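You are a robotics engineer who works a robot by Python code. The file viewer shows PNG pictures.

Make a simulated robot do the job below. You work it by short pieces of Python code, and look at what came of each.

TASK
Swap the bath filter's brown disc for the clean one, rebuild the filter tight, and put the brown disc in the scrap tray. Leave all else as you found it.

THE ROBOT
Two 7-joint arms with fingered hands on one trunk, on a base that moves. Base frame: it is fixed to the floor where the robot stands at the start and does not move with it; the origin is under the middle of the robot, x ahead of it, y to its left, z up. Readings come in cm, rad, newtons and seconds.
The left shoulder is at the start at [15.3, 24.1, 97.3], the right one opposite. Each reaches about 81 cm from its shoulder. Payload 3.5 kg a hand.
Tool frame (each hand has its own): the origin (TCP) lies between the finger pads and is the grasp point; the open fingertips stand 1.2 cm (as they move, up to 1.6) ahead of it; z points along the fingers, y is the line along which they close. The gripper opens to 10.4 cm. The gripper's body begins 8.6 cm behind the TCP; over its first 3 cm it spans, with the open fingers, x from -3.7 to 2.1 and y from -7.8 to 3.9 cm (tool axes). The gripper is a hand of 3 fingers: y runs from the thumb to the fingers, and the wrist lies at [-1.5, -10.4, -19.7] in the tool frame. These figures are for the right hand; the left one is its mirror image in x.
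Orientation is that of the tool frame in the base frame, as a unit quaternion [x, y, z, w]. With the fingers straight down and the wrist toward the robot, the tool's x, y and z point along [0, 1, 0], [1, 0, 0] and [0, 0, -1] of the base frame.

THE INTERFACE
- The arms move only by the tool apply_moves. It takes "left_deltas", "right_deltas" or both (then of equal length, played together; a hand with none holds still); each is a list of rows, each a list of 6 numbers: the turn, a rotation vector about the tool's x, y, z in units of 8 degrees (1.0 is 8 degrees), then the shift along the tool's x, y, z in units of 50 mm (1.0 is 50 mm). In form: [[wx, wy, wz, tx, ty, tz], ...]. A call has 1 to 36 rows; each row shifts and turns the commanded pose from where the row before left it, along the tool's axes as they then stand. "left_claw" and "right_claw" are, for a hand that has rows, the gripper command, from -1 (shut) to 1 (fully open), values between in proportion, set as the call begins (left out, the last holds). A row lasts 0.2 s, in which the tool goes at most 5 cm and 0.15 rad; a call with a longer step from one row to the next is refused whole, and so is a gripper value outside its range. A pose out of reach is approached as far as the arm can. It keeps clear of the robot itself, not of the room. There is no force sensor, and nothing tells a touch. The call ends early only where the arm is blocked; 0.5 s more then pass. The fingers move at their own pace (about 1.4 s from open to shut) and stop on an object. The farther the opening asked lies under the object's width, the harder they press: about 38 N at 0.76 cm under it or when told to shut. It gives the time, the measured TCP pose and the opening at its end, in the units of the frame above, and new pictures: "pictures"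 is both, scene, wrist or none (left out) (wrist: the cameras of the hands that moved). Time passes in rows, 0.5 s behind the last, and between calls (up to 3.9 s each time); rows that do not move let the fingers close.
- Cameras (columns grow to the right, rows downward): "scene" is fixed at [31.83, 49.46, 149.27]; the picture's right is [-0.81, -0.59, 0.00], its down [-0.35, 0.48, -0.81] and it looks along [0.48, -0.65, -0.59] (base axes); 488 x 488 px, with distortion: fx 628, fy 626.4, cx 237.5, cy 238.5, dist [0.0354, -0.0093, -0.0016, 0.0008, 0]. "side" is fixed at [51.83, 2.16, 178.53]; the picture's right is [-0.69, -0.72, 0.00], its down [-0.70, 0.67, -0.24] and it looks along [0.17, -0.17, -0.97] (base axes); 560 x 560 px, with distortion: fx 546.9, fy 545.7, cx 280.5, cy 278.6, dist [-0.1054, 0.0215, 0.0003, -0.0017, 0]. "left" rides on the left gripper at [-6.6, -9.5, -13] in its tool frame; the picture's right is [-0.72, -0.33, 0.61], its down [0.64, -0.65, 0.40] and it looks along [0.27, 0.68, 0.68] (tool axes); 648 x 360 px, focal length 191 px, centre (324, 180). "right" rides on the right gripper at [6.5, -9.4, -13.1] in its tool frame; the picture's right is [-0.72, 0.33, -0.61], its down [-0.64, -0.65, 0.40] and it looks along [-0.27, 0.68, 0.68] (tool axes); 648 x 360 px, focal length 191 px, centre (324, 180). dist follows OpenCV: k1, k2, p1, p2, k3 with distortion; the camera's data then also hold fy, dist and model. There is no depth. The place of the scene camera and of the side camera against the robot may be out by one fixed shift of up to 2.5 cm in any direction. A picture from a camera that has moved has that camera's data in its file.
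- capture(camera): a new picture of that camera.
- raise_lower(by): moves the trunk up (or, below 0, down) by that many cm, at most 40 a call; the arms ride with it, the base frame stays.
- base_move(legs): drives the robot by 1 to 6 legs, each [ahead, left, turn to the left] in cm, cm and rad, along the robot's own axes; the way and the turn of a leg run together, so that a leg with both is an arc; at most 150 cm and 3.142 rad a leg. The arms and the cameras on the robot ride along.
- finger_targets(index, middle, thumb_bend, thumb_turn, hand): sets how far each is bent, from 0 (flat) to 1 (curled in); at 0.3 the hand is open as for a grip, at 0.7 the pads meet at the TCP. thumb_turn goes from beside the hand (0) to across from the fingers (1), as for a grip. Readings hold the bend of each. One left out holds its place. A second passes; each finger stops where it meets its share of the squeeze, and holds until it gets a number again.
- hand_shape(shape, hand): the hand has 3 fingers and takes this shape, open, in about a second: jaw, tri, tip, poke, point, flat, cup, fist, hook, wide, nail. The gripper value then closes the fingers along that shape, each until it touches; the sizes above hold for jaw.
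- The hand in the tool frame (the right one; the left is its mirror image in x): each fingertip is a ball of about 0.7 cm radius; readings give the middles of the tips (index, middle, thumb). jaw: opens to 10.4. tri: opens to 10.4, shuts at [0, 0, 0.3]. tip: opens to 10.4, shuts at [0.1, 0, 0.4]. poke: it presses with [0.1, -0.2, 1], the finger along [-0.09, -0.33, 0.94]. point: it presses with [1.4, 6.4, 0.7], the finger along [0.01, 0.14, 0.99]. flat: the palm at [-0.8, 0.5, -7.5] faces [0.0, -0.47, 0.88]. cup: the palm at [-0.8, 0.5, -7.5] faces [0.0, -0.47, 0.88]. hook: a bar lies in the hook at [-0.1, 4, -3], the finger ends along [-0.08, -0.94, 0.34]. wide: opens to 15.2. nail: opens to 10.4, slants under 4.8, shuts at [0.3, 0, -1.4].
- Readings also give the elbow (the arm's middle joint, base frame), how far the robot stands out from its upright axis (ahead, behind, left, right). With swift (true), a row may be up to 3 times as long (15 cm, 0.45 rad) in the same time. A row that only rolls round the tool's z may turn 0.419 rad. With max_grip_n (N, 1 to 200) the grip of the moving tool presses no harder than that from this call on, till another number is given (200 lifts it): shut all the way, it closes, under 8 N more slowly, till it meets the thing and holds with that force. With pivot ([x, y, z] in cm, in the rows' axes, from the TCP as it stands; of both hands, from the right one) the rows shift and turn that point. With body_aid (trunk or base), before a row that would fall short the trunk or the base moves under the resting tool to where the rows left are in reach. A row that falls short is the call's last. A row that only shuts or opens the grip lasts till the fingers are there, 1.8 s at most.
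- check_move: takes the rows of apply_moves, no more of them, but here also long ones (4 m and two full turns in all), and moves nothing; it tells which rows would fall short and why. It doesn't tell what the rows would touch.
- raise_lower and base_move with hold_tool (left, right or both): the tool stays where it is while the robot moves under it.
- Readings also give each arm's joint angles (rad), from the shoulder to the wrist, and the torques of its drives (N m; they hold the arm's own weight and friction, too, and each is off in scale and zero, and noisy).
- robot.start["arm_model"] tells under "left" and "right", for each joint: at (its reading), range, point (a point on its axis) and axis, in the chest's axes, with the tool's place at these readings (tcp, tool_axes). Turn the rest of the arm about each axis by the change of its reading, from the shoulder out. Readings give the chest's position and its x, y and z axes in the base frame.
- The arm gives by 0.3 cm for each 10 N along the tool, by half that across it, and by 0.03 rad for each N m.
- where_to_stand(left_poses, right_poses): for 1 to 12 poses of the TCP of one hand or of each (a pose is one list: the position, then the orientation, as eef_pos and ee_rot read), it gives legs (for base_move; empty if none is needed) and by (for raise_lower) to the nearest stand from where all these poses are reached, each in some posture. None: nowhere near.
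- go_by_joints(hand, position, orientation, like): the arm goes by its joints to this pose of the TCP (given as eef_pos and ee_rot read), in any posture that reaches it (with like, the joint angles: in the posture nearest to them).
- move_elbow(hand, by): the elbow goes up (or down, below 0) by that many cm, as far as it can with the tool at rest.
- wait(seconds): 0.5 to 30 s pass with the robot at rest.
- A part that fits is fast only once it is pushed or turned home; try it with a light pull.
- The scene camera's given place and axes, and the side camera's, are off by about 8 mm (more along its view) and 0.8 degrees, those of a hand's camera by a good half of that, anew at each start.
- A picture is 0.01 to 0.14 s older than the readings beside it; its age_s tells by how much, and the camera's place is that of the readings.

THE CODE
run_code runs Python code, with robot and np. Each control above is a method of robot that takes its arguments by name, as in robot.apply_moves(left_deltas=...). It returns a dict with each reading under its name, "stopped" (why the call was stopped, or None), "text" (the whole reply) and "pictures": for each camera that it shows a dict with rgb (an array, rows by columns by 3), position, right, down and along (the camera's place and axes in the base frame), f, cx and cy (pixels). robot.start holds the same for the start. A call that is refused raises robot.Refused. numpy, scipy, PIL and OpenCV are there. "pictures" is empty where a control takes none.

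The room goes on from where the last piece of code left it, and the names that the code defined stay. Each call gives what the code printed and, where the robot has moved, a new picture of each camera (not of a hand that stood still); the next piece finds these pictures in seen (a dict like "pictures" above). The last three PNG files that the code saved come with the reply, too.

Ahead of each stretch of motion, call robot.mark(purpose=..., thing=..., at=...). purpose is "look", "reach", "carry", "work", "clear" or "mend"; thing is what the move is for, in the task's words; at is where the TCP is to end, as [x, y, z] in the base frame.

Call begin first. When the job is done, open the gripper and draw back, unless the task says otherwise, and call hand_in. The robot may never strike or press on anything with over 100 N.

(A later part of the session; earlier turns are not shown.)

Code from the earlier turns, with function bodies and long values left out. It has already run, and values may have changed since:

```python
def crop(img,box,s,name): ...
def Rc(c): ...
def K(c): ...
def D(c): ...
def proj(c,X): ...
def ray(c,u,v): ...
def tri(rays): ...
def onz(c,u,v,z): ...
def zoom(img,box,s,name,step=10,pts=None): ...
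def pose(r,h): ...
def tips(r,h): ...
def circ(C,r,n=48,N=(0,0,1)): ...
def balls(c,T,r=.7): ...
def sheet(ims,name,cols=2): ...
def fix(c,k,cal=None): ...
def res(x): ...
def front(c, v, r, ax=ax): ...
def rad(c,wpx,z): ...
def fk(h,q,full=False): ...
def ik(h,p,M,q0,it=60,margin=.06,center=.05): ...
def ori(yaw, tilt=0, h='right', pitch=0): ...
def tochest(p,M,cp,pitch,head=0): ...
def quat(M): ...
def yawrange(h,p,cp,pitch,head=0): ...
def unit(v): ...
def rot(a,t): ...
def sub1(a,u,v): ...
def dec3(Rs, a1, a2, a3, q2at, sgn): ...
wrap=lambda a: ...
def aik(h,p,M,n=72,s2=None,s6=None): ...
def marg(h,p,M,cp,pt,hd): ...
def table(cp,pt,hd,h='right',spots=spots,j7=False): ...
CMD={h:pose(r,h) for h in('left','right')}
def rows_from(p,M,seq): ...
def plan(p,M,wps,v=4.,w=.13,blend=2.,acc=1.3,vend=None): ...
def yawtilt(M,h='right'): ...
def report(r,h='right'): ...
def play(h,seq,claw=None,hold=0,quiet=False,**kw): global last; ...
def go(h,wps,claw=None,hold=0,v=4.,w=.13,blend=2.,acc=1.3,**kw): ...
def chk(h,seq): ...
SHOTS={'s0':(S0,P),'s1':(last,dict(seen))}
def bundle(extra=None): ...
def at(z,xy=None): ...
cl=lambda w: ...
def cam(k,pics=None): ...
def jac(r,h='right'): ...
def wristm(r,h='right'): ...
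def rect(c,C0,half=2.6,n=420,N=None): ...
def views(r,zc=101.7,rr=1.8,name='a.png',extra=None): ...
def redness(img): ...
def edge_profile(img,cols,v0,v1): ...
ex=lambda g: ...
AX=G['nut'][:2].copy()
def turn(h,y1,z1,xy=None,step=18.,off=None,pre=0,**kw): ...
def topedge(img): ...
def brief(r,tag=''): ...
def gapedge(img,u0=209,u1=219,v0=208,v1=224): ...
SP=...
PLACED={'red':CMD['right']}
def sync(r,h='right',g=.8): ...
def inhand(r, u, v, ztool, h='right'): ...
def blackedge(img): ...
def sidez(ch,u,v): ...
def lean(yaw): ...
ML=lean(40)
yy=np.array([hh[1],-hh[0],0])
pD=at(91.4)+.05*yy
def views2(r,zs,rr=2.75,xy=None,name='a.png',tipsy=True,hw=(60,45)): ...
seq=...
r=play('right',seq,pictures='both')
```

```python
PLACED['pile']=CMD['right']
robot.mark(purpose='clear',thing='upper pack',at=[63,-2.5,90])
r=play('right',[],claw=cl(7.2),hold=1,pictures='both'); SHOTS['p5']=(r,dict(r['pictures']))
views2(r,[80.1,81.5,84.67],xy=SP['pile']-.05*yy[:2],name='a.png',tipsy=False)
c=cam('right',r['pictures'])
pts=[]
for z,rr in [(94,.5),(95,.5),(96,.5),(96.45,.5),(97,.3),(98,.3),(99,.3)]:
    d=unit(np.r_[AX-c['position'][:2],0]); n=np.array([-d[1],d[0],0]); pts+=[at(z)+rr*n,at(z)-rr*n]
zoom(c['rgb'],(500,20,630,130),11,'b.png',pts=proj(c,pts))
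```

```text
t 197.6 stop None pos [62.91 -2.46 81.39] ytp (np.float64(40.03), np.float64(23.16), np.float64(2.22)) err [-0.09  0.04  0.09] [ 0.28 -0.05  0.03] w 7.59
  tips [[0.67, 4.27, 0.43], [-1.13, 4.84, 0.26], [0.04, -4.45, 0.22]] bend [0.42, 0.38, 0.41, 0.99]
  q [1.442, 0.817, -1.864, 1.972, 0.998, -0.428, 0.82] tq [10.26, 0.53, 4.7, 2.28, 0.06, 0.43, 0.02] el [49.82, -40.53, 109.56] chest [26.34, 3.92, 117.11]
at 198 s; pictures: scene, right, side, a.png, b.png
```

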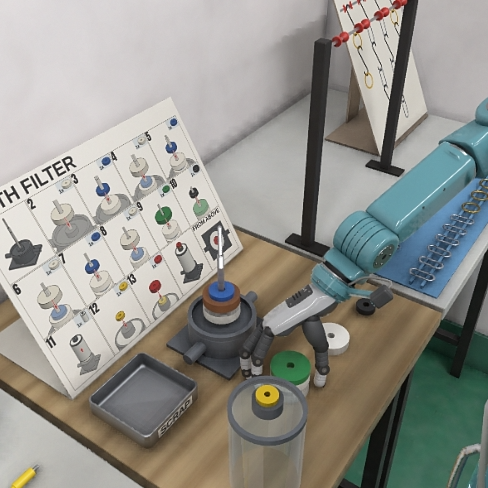

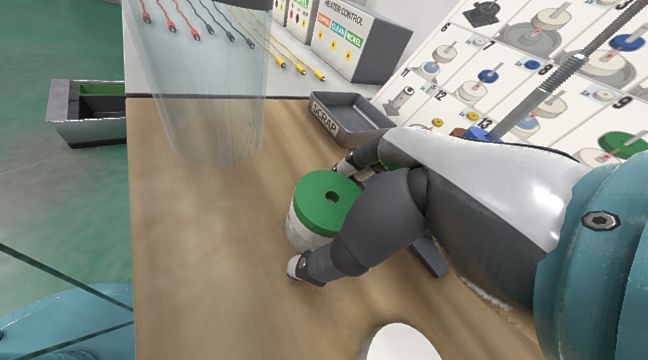

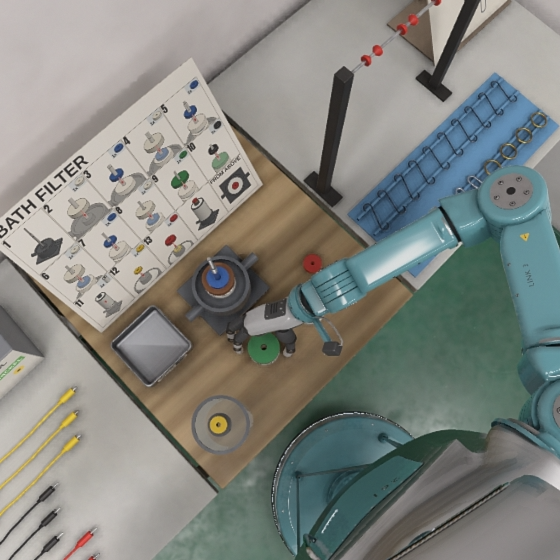

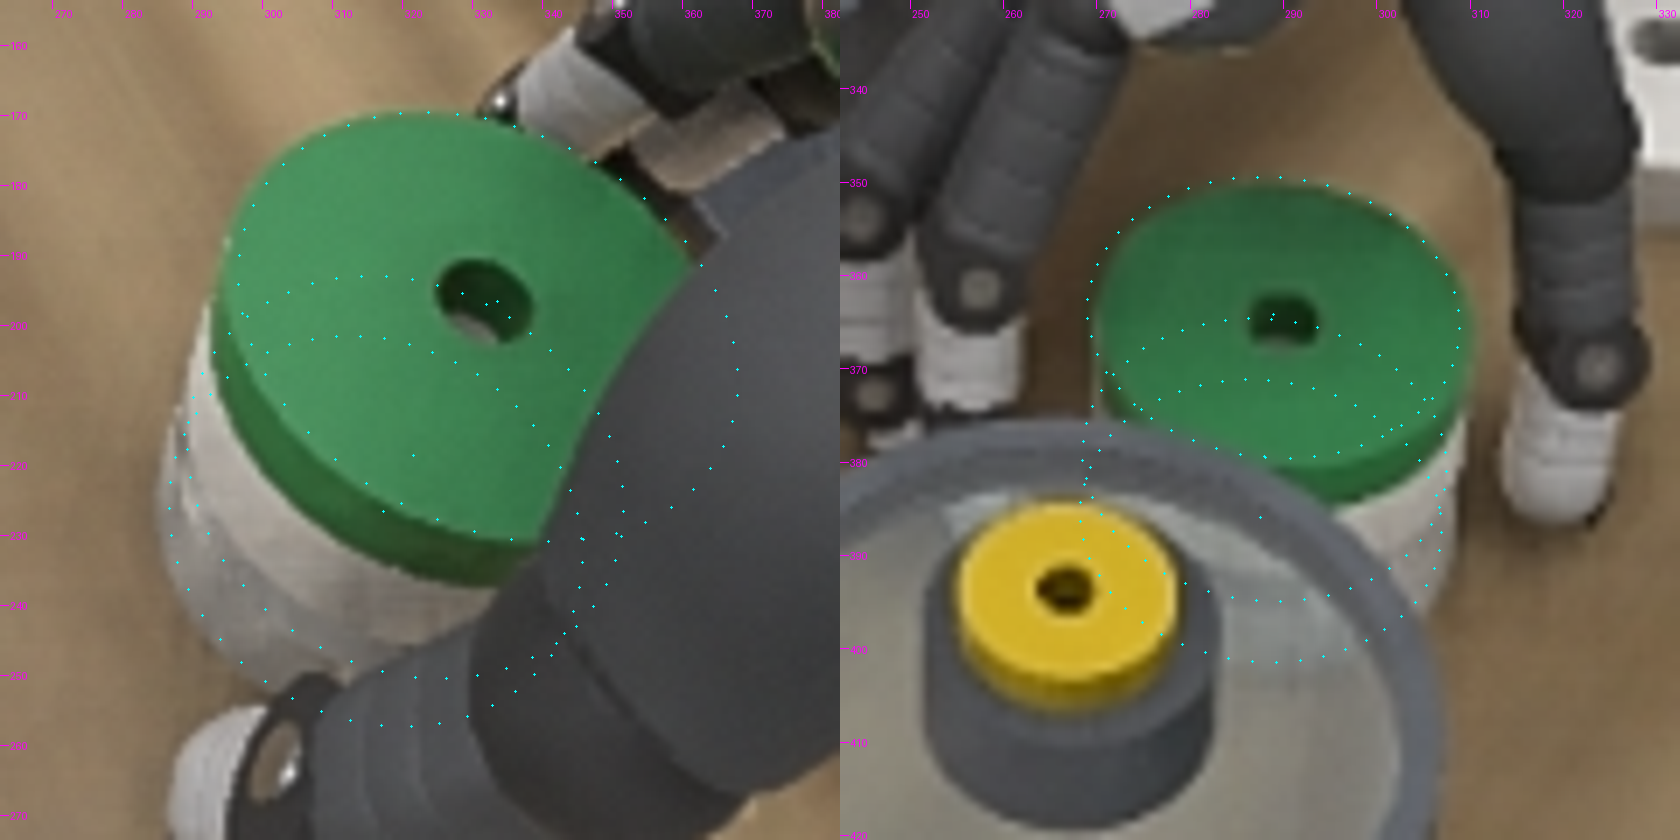

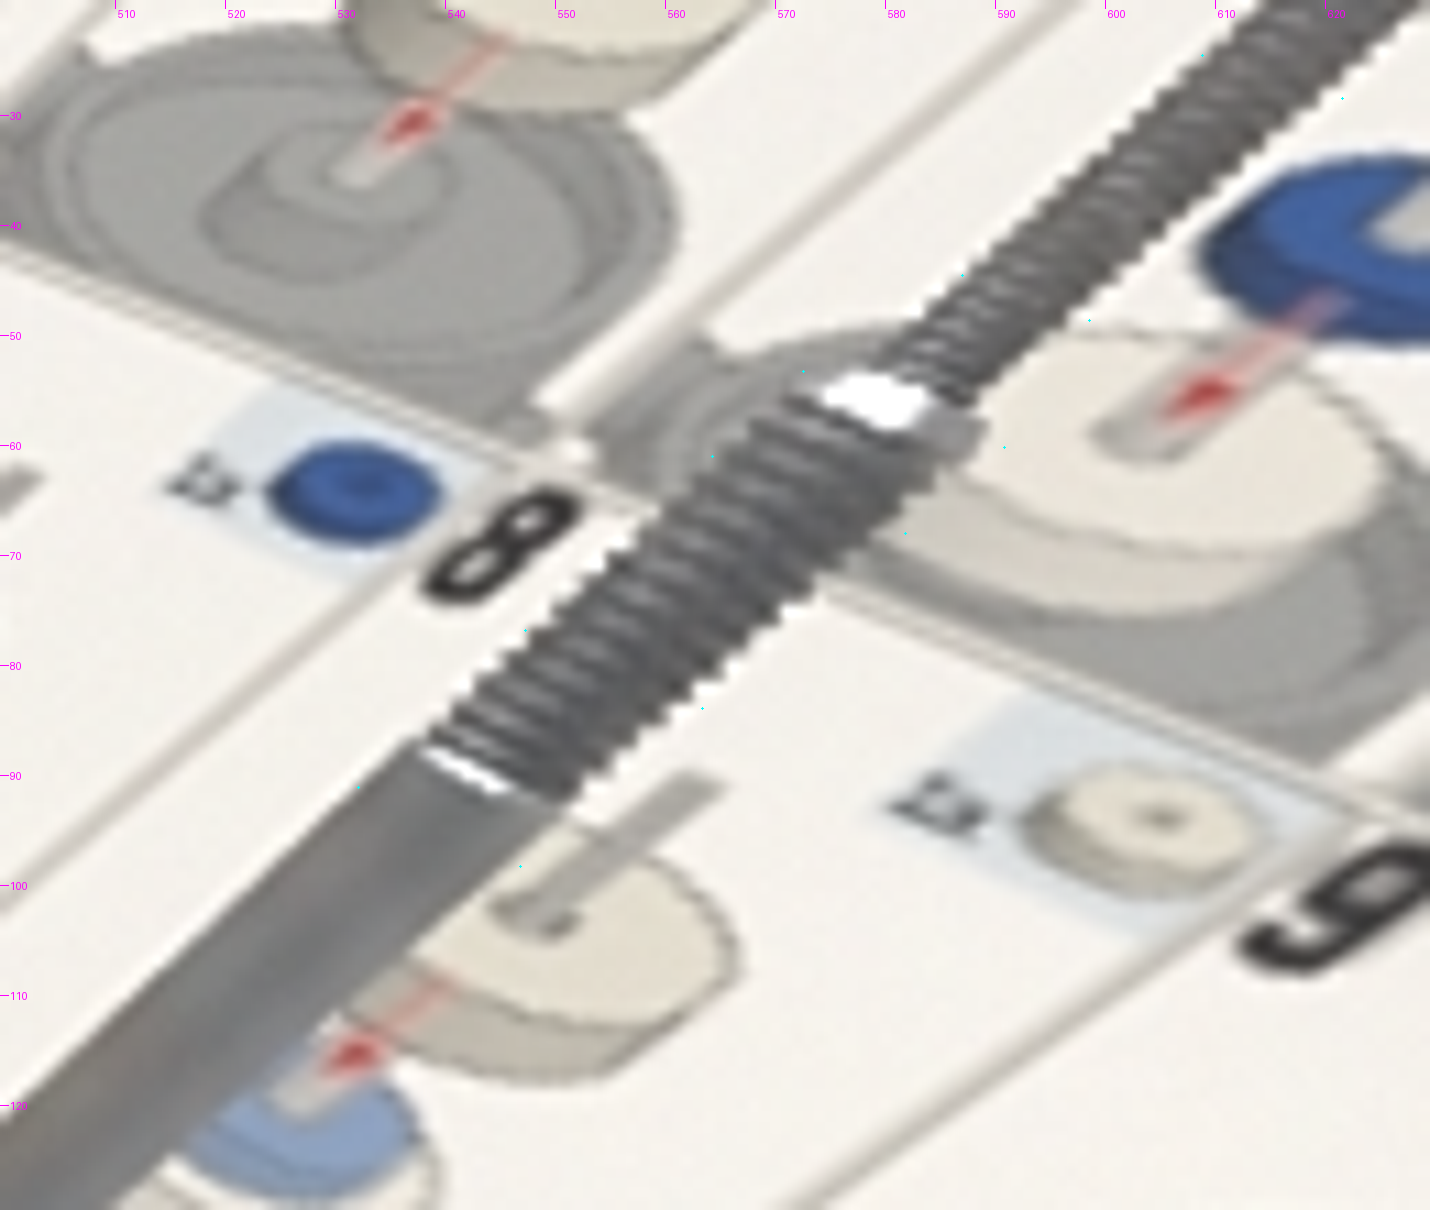

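```python
pB=at(89.22)+.05*yy
robot.mark(purpose='reach',thing='brown disc',at=list(pB))
seq=plan(*CMD['right'],[(np.r_[SP['pile'],104.6],ML),(np.r_[pB[:2],105],ML,3.2),(np.r_[pB[:2],92],ML,3),(pB,ML,1.2)],blend=3)
r=play('right',seq,pictures='both'); SHOTS['q0']=(r,dict(r['pictures'])); print(tips(r,'right').round(2))
views2(r,[87.97,89.43],name='a.png')
zoom(robot.capture(camera='side')['pictures']['side']['rgb'],(175,225,295,385),6,'b.png')
```

```text
t 201.9 stop None pos [76.1  -4.52 89.29] ytp (np.float64(40.05), np.float64(23.19), np.float64(2.33)) err [-0.23  0.1   0.07] [ 0.37 -0.12  0.06] w 7.39
  tips [[0.67, 4.27, 0.43], [-1.15, 4.34, 0.41], [0.04, -4.45, 0.22]] bend [0.42, 0.42, 0.41, 0.99]
  q [1.571, 0.682, -1.679, 1.496, 1.854, -0.641, 0.035] tq [14.08, 0.74, 5.94, 1.49, 0.15, 0.61, 0.11] el [53.21, -36.99, 112.58] chest [26.32, 3.91, 117.15]
[[78.86 -1.17 89.33]
 [80.02 -2.39 88.64]
 [72.62 -7.28 88.92]]
at 202 s; pictures: scene, right, side, a.png, b.png
```

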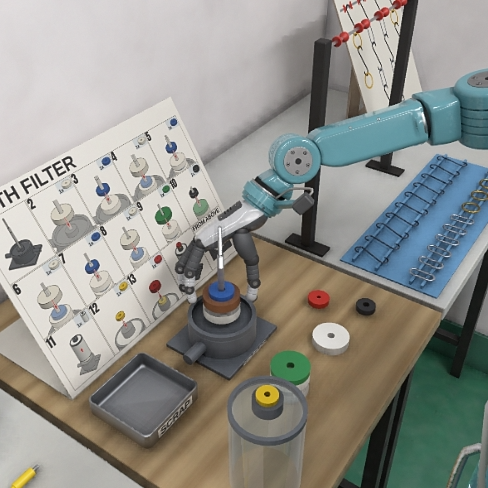

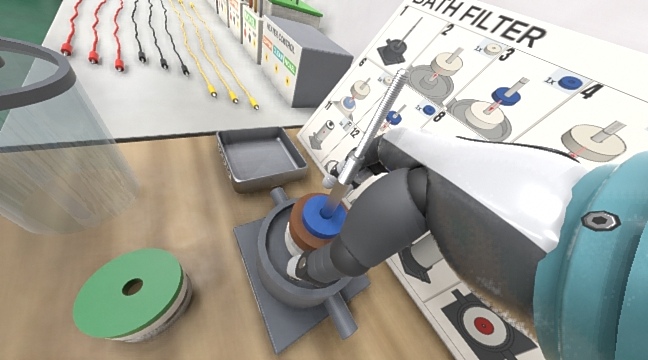

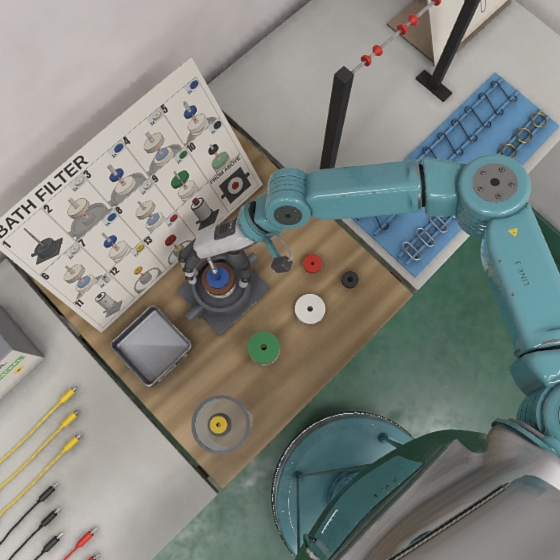

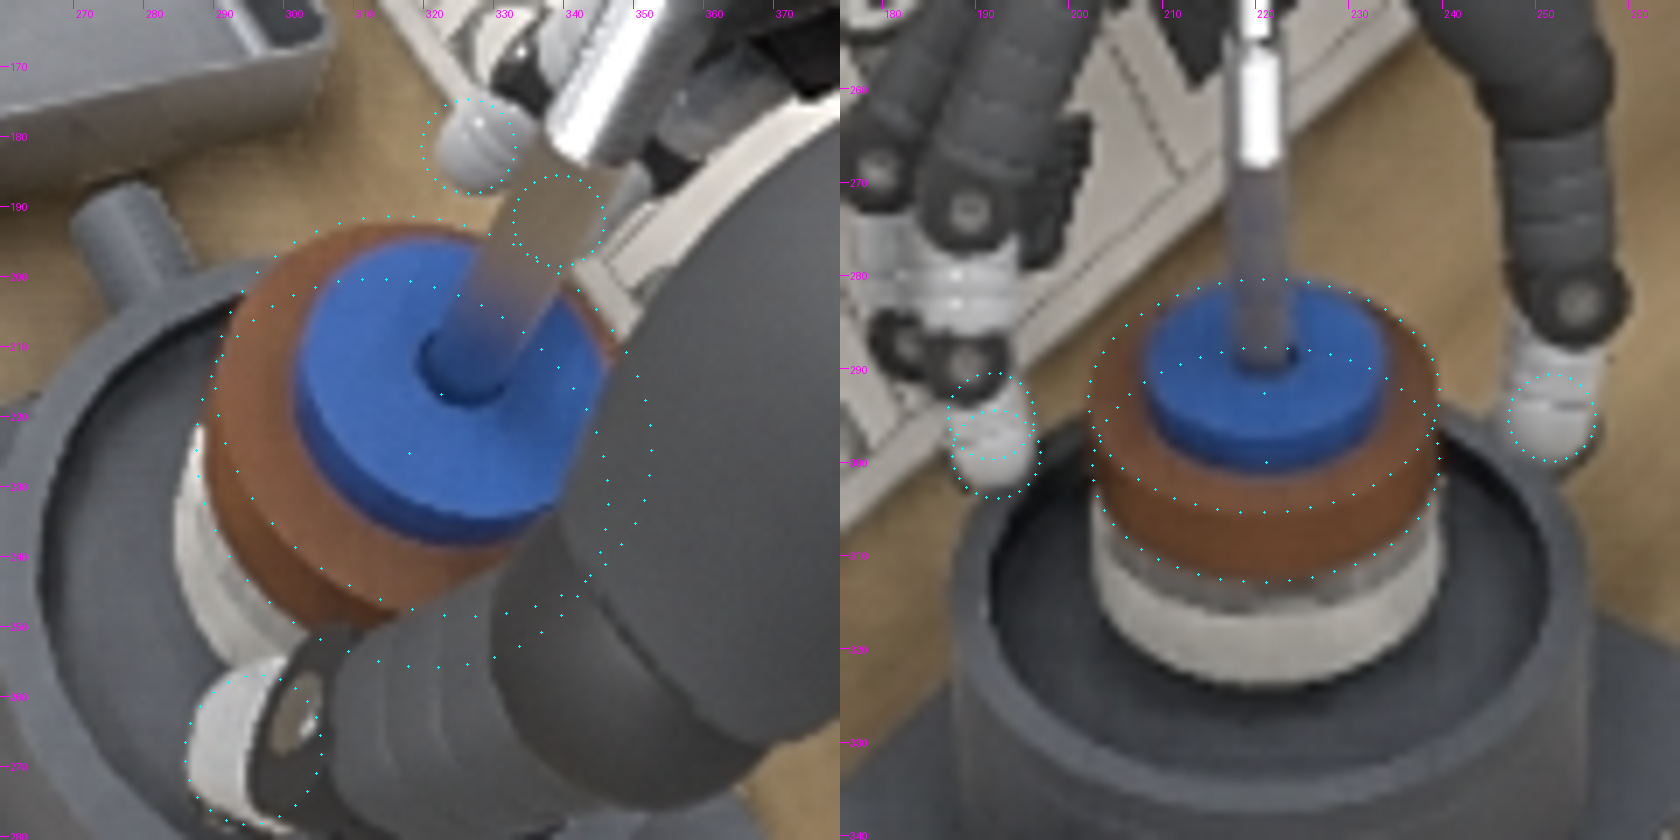

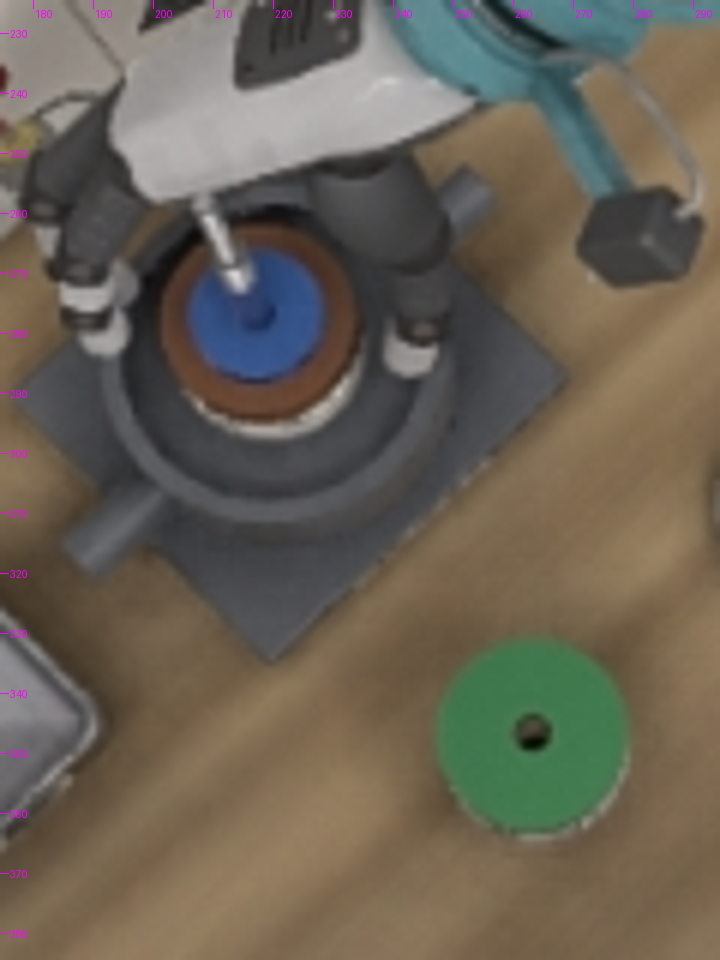

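```python
sync(r,g=.75)
robot.mark(purpose='carry',thing='brown disc with its blue spacer to the bench',at=[54.8,-12.5,81.4])
r=go('right',[(pB,ML)],v=.3,claw=-1,hold=5,max_grip_n=10,pictures='both'); SHOTS['q1']=(r,dict(r['pictures'])); print(wristm(r).round(2))
views2(r,[87.97,89.43],name='a.png')
assert 4.2<r['right_width']<5.2
MB=lean(55)
seq=plan(*CMD['right'],[(np.r_[pB[:2],102.2],ML,1.2),(np.r_[pB[:2],105.3],ML,1.6),((62,-9,104),lean(48),3.2),(np.r_[SP['brown'],93],MB,3.2),(np.r_[SP['brown'],84],MB,2.8),(np.r_[SP['brown'],81.4],MB,.7)],blend=3,acc=.8)
chk('right',seq)
for p_,M_ in seq: print(p_.round(1),end='; ')
```

```text
t 203.6 stop None pos [76.56 -4.65 89.37] ytp (np.float64(40.04), np.float64(23.27), np.float64(2.17)) err [ 0.23 -0.03  0.15] [0.33 0.05 0.05] w 4.81
  tips [[0.65, 3.01, 0.41], [-1.09, 2.96, 0.37], [-0.07, -3.4, 0.34]] bend [0.52, 0.52, 0.51, 1.0]
  q [1.569, 0.681, -1.674, 1.485, 1.861, -0.646, 0.024] tq [13.58, 0.65, 6.26, 1.19, 0.24, 0.54, 0.1] el [53.17, -36.66, 112.78] chest [26.33, 3.91, 117.15]
[-0.53  0.28 -0.09]
31 every row is in reach
right fingertips at the last pose, as now bent (base frame): [[56.0, -9.6, 81.4], [57.3, -10.5, 80.8], [52.8, -15.2, 81.0]]
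[76.3 -4.6 89.9]; [76.3 -4.6 91.1]; [76.3 -4.6 92.3]; [76.3 -4.6 93.5]; [76.3 -4.6 94.7]; [76.3 -4.6 95.9]; [76.3 -4.6 97.1]; [76.3 -4.6 98.3]; [76.3 -4.6 99.5]; [ 76.3  -4.6 100.7]; [ 76.3  -4.6 101.9]; [ 76.3  -4.6 103.2]; [ 76.2  -4.7 104.6]; [ 75.   -5.  105.2]; [ 72.6  -5.8 105. ]; [ 69.6  -6.7 104.7]; [ 66.6  -7.6 104.4]; [ 63.6  -8.5 104. ]; [ 61.2  -9.4 102.6]; [ 59.5 -10.2 100.1]; [ 57.8 -11.   97.6]; [ 56.1 -11.9  95. ]; [ 55.1 -12.4  92.4]; [ 54.8 -12.5  89.7]; [ 54.8 -12.5  87. ]; [ 54.8 -12.5  85.1]; [ 54.8 -12.5  84. ]; [ 54.8 -12.5  83.3]; [ 54.8 -12.5  82.6]; [ 54.8 -12.5  81.9]; [ 54.8 -12.5  81.4];
at 204 s; pictures: scene, right, side, a.png
```

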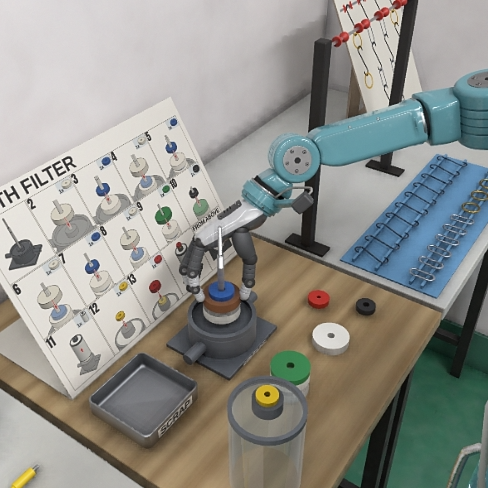

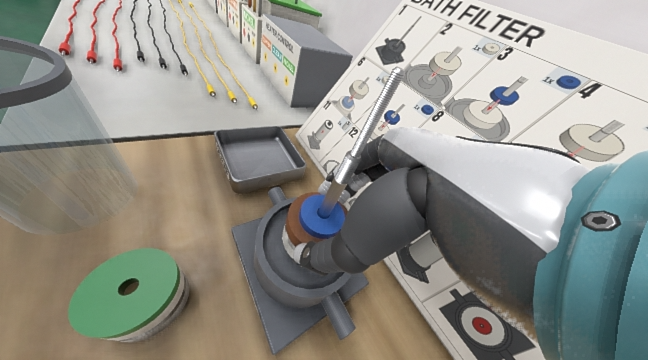

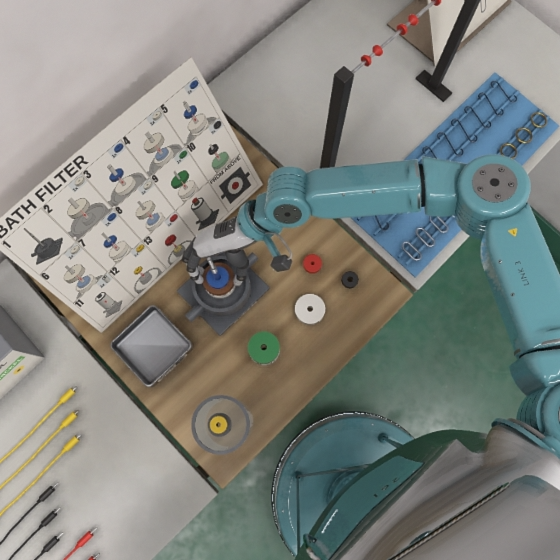

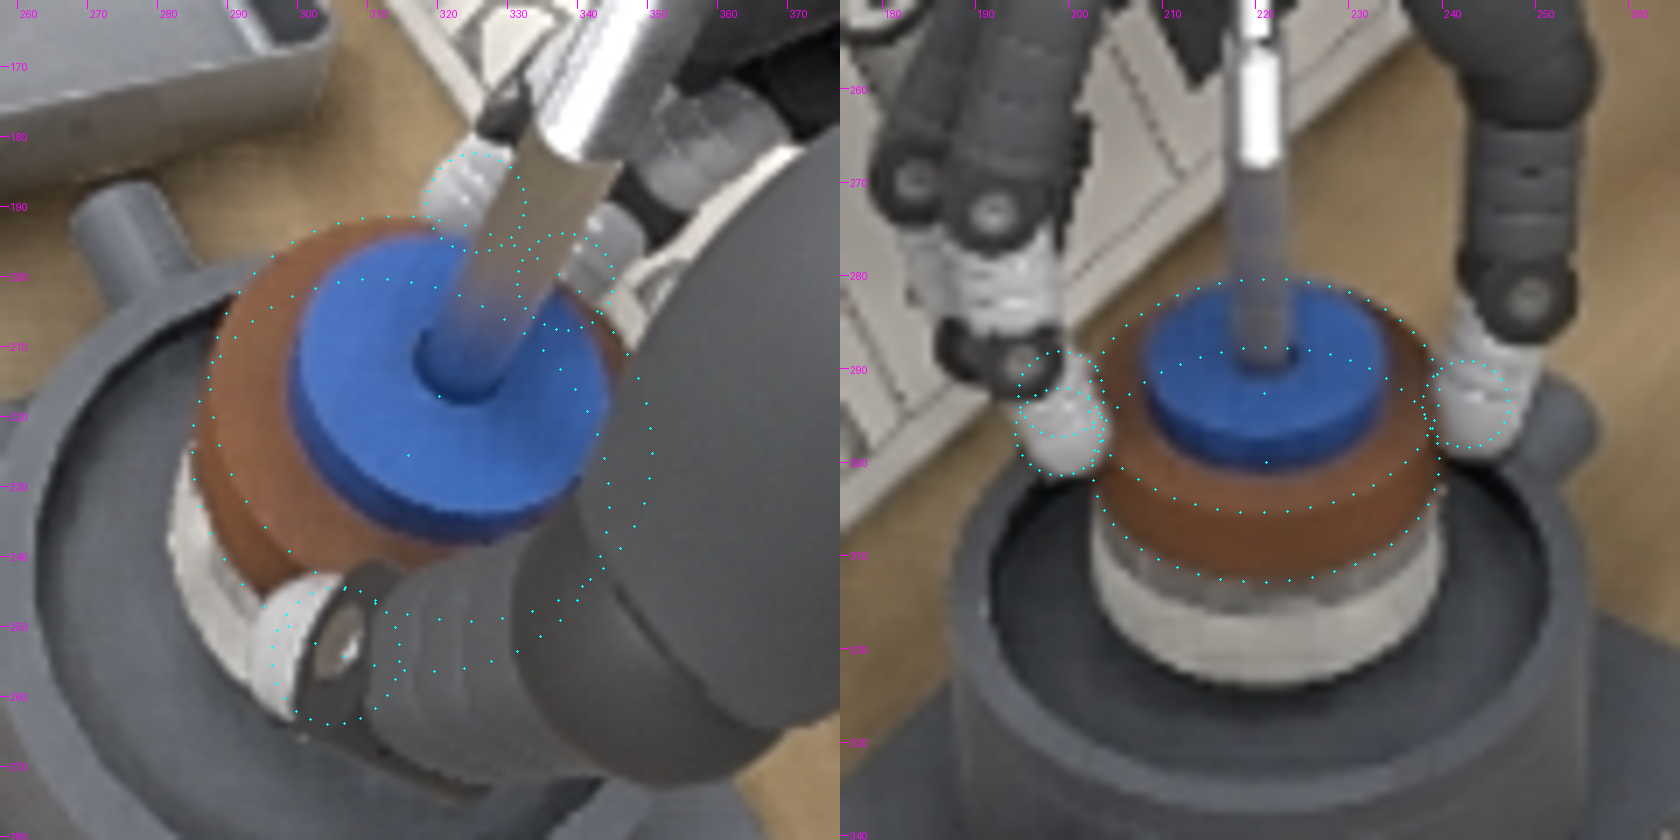

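```python
r=play('right',seq,pictures='both'); SHOTS['q2']=(r,dict(r['pictures'])); print(wristm(r).round(2))
views2(r,[80.1,81.55],xy=SP['brown'],name='a.png')
```

```text
t 210.2 stop None pos [ 54.91 -12.55  81.52] ytp (np.float64(54.88), np.float64(23.16), np.float64(2.13)) err [ 0.11 -0.05  0.12] [ 0.21  0.07 -0.12] w 4.69
  tips [[0.64, 2.93, 0.39], [-0.95, 2.96, 0.39], [0.0, -3.43, 0.28]] bend [0.53, 0.53, 0.5, 1.0]
  q [1.384, 1.182, -1.854, 2.105, 1.723, -0.469, -0.23] tq [5.87, 1.91, 3.96, 1.74, 0.08, 0.16, 0.03] el [41.47, -46.62, 111.57] chest [26.33, 3.94, 117.23]
[-0.18  0.08 -0.02]
at 210 s; pictures: scene, right, side, a.png
```

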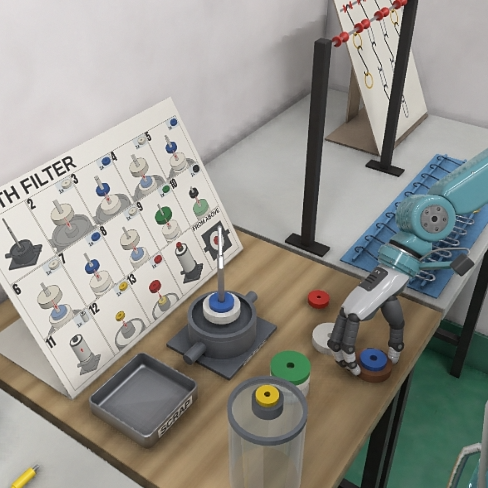

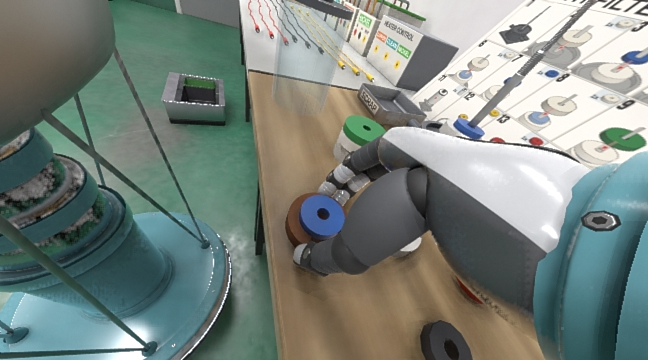

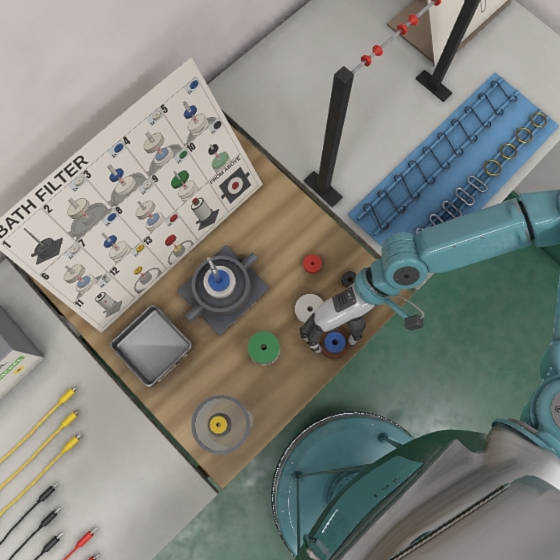

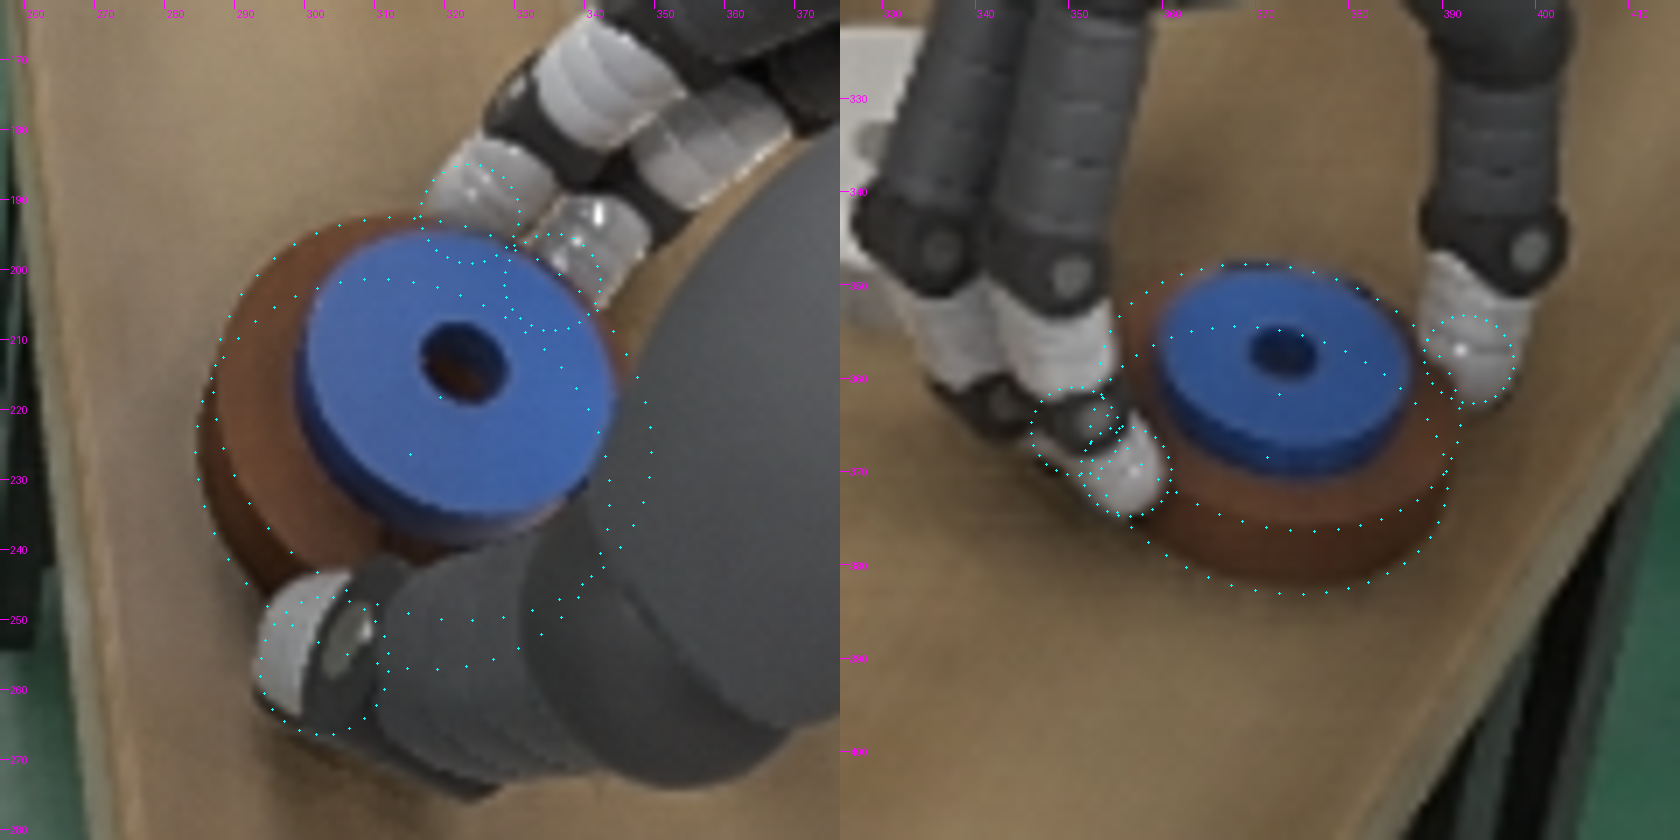

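```python
PLACED['brown']=CMD['right']
robot.mark(purpose='reach',thing='blue spacer on the brown disc',at=[54.8,-12.5,81.9])
r=play('right',[],claw=cl(6.8),hold=1,pictures='both',quiet=True); SHOTS['q3']=(r,dict(r['pictures']))
MS=ori(80)
seq=plan(*CMD['right'],[(np.r_[SP['brown'],84],MB,1.5),(np.r_[SP['brown'],86.5],MS)],blend=1.5); chk('right',seq+[(np.r_[SP['brown'],81.],MS),(np.r_[SP['clean'],84],MS),(np.r_[SP['clean'],81],MS)])
r=play('right',seq,quiet=True)
r=robot.hand_shape(shape='nail',hand='right'); last=r; report(r)
```

```text
12 every row is in reach
right fingertips at the last pose, as now bent (base frame): [[62.6, -9.6, 80.6], [64.3, -9.3, 80.6], [61.7, -17.8, 80.7]]
t 214.8 stop None pos [ 54.81 -12.49  86.48] ytp (np.float64(79.67), np.float64(-0.1), np.float64(0.12)) err [ 0.01  0.01 -0.02] [ 0.1  -0.12 -0.33] w 9.22
  tips [[0.02, 5.74, 0.33], [-0.9, -0.37, -4.42], [0.01, -5.93, 0.19]] bend [0.32, 0.91, 0.34, 0.98]
  q [1.58, 1.187, -1.841, 2.33, 1.426, -0.688, -0.302] tq [7.19, 0.96, 4.72, 2.31, 0.13, 0.46, 0.11] el [41.91, -46.85, 114.03] chest [26.41, 3.87, 117.04]
at 215 s; pictures: scene, right, side
```

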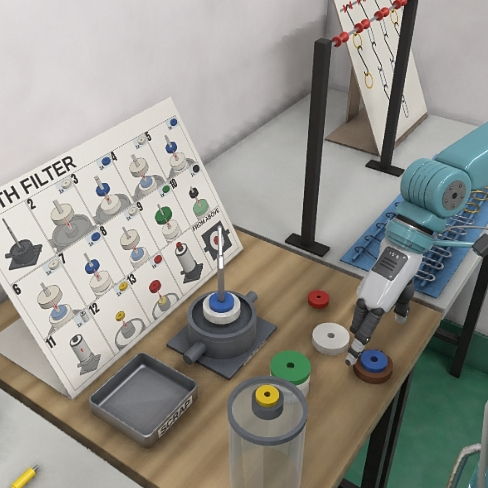

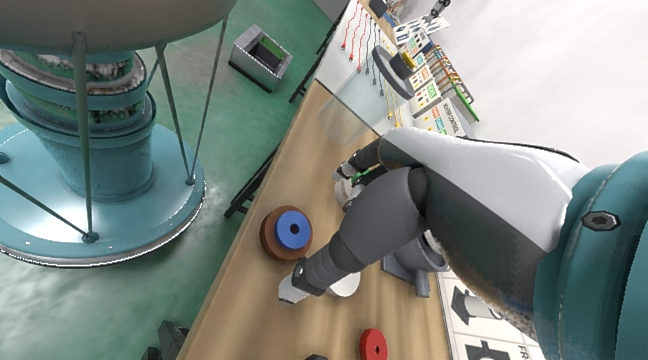

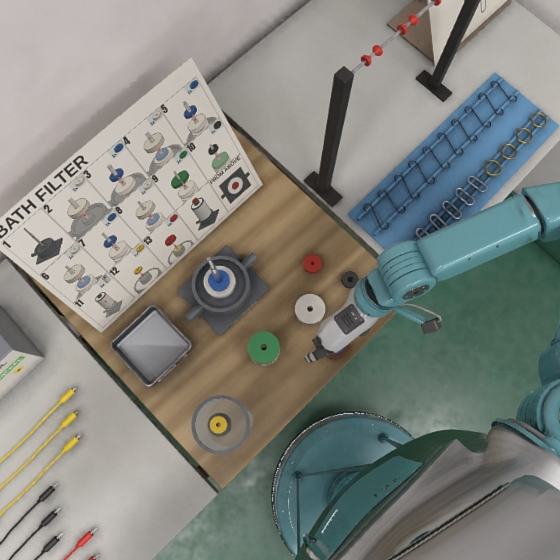

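```python
SHOTS['n0']=(r,dict(seen))
r=go('right',[(np.r_[SP['brown'],83.4],MS)],v=.7,claw=cl(4.5),pictures='both'); r['pictures'].update(robot.capture(camera='side')['pictures']); SHOTS['n1']=(r,dict(r['pictures']))
print(tips(r,'right').round(2))
views2(r,[81.55,82.25],rr=1.8,xy=SP['brown'],name='a.png')
c=cam('side',SHOTS['n0'][1]); zoom(c['rgb'],(235,280,355,380),9,'b.png')
c=cam('scene',SHOTS['n0'][1]); zoom(c['rgb'],(300,305,400,395),11,'c.png')
```

```text
t 216.4 stop None pos [ 54.84 -12.4   83.42] ytp (np.float64(79.67), np.float64(-0.1), np.float64(0.12)) err [0.04 0.1  0.02] [ 0.1  -0.12 -0.33] w 4.68
  tips [[0.06, 2.87, -1.47], [-0.93, -0.4, -4.74], [0.05, -3.09, -1.34]] bend [0.63, 0.93, 0.39, 1.0]
  q [1.503, 1.155, -1.868, 2.278, 1.349, -0.627, -0.307] tq [7.02, 1.18, 4.65, 2.56, 0.07, 0.53, 0.12] el [42.46, -46.68, 112.58] chest [26.41, 3.87, 117.04]
[[ 55.29  -9.57  84.9 ]
 [ 55.67 -12.97  88.16]
 [ 54.23 -15.43  84.75]]
at 216 s; pictures: scene, right, side, a.png, b.png, c.png
```

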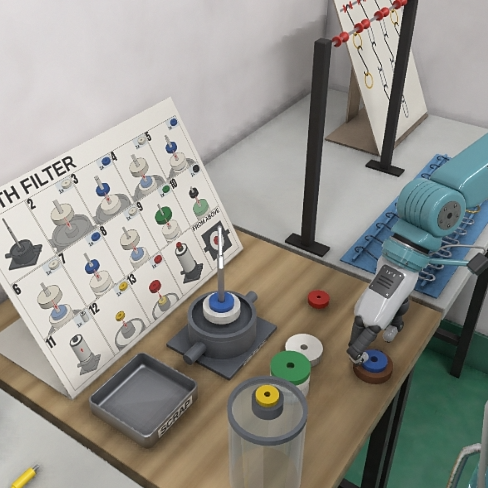

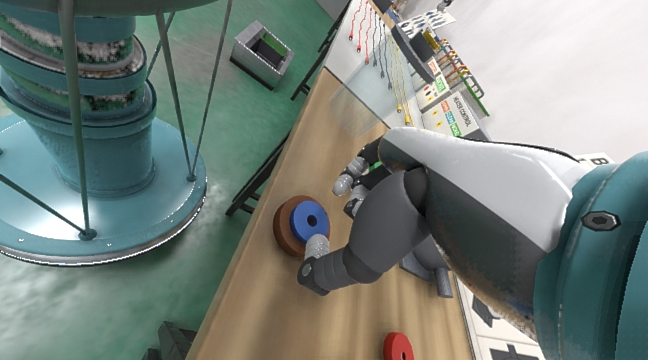

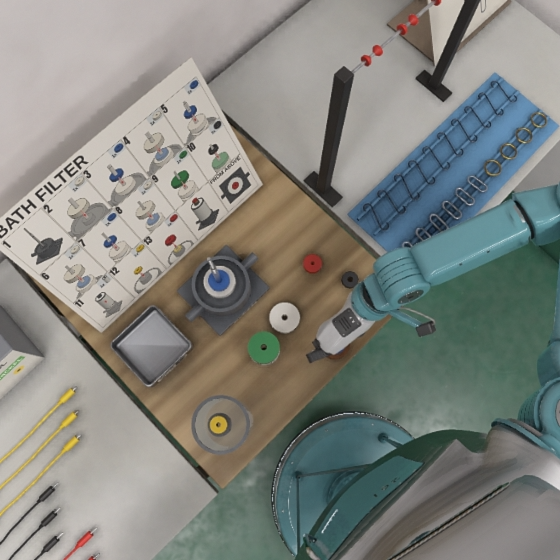

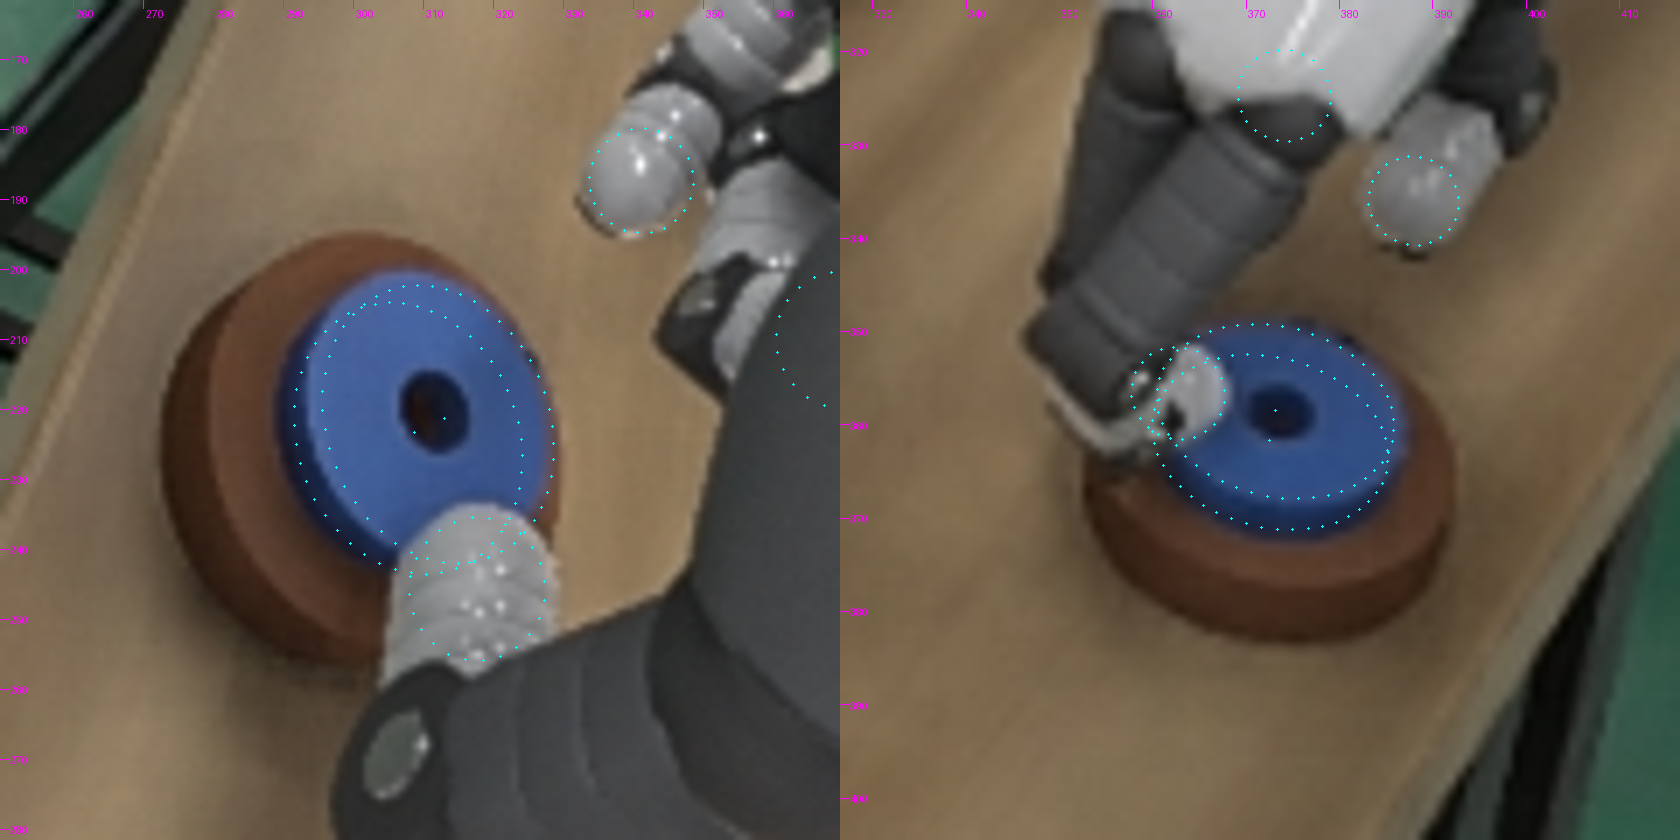

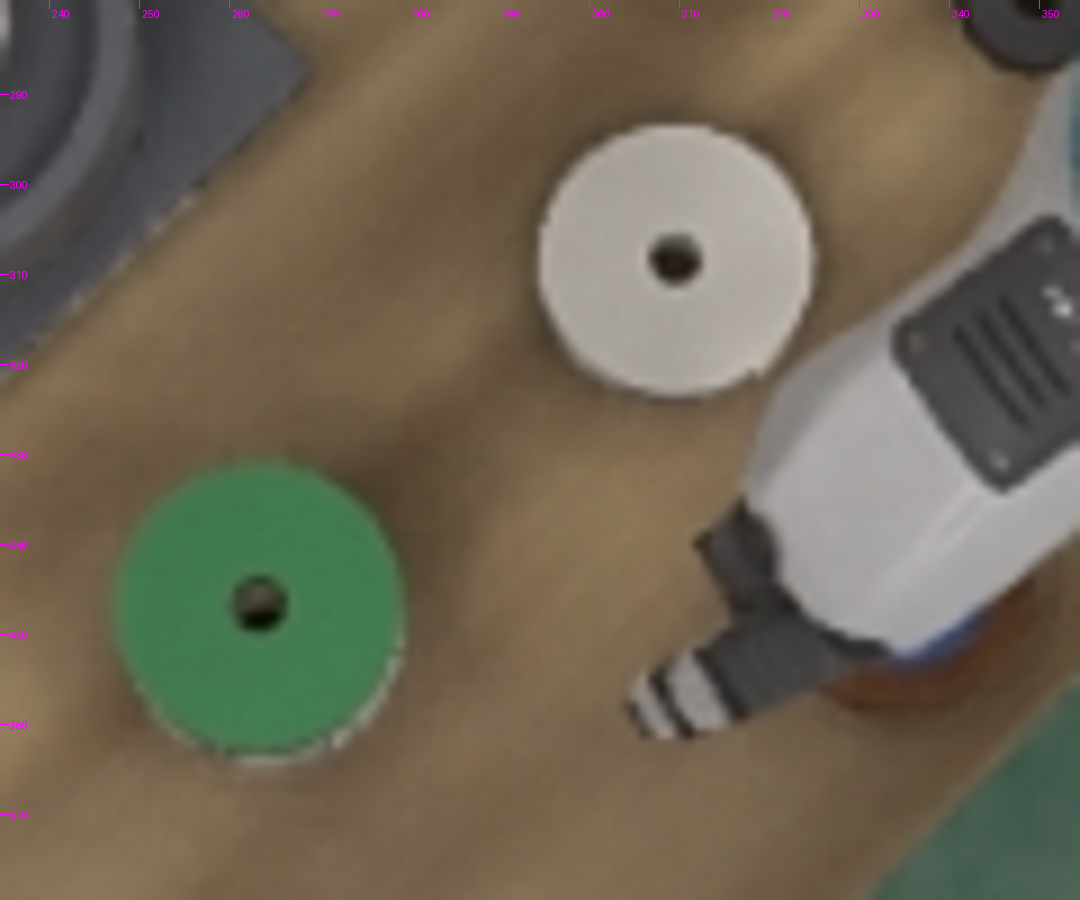

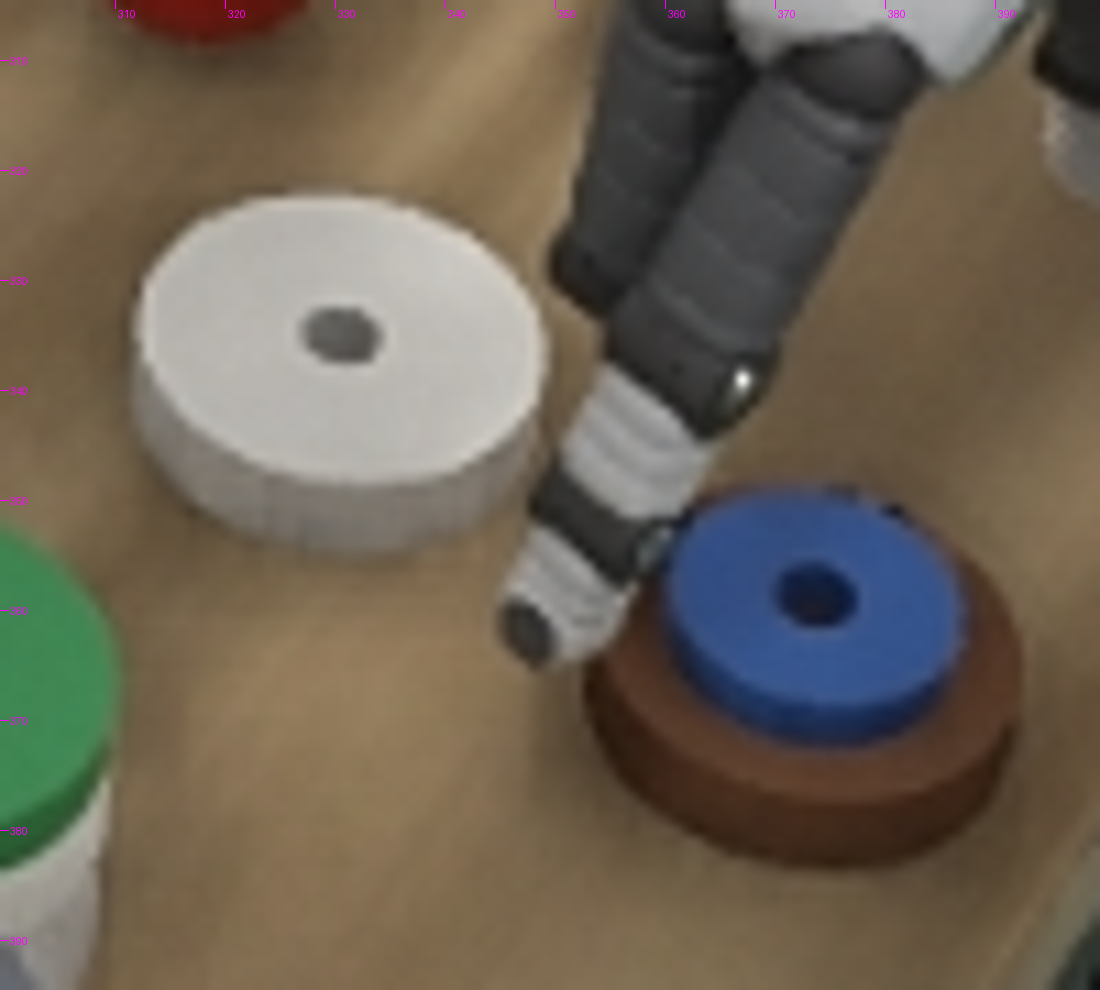

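```python
pics={k:robot.capture(camera=k)['pictures'][k] for k in('side','scene')}
def blob(c,u,v,rad_,fn):
    img=c['rgb'].astype(float); V,U=np.mgrid[int(v-rad_):int(v+rad_)+1,int(u-rad_):int(u+rad_)+1]; w=fn(img[V,U])*(np.hypot(U-u,V-v)<=rad_)
    return (w*U).sum()/w.sum(),(w*V).sum()/w.sum()
ims=[zoom(SHOTS['n0'][1]['side']['rgb'],(235,245,365,375),6,None),zoom(pics['side']['rgb'],(235,245,365,375),6,None),zoom(SHOTS['n0'][1]['scene']['rgb'],(265,280,395,410),6,None),zoom(pics['scene']['rgb'],(265,280,395,410),6,None)]
sheet(ims,'a.png')
zoom(pics['side']['rgb'],(240,295,310,370),14,'b.png'); zoom(pics['scene']['rgb'],(265,325,335,400),14,'c.png')
print(np.abs(pics['side']['rgb'].astype(int)-r['pictures']['side']['rgb']).max(-1)[295:370,240:310].max())
```

```text
4
at 216 s; pictures: a.png, b.png, c.png
```

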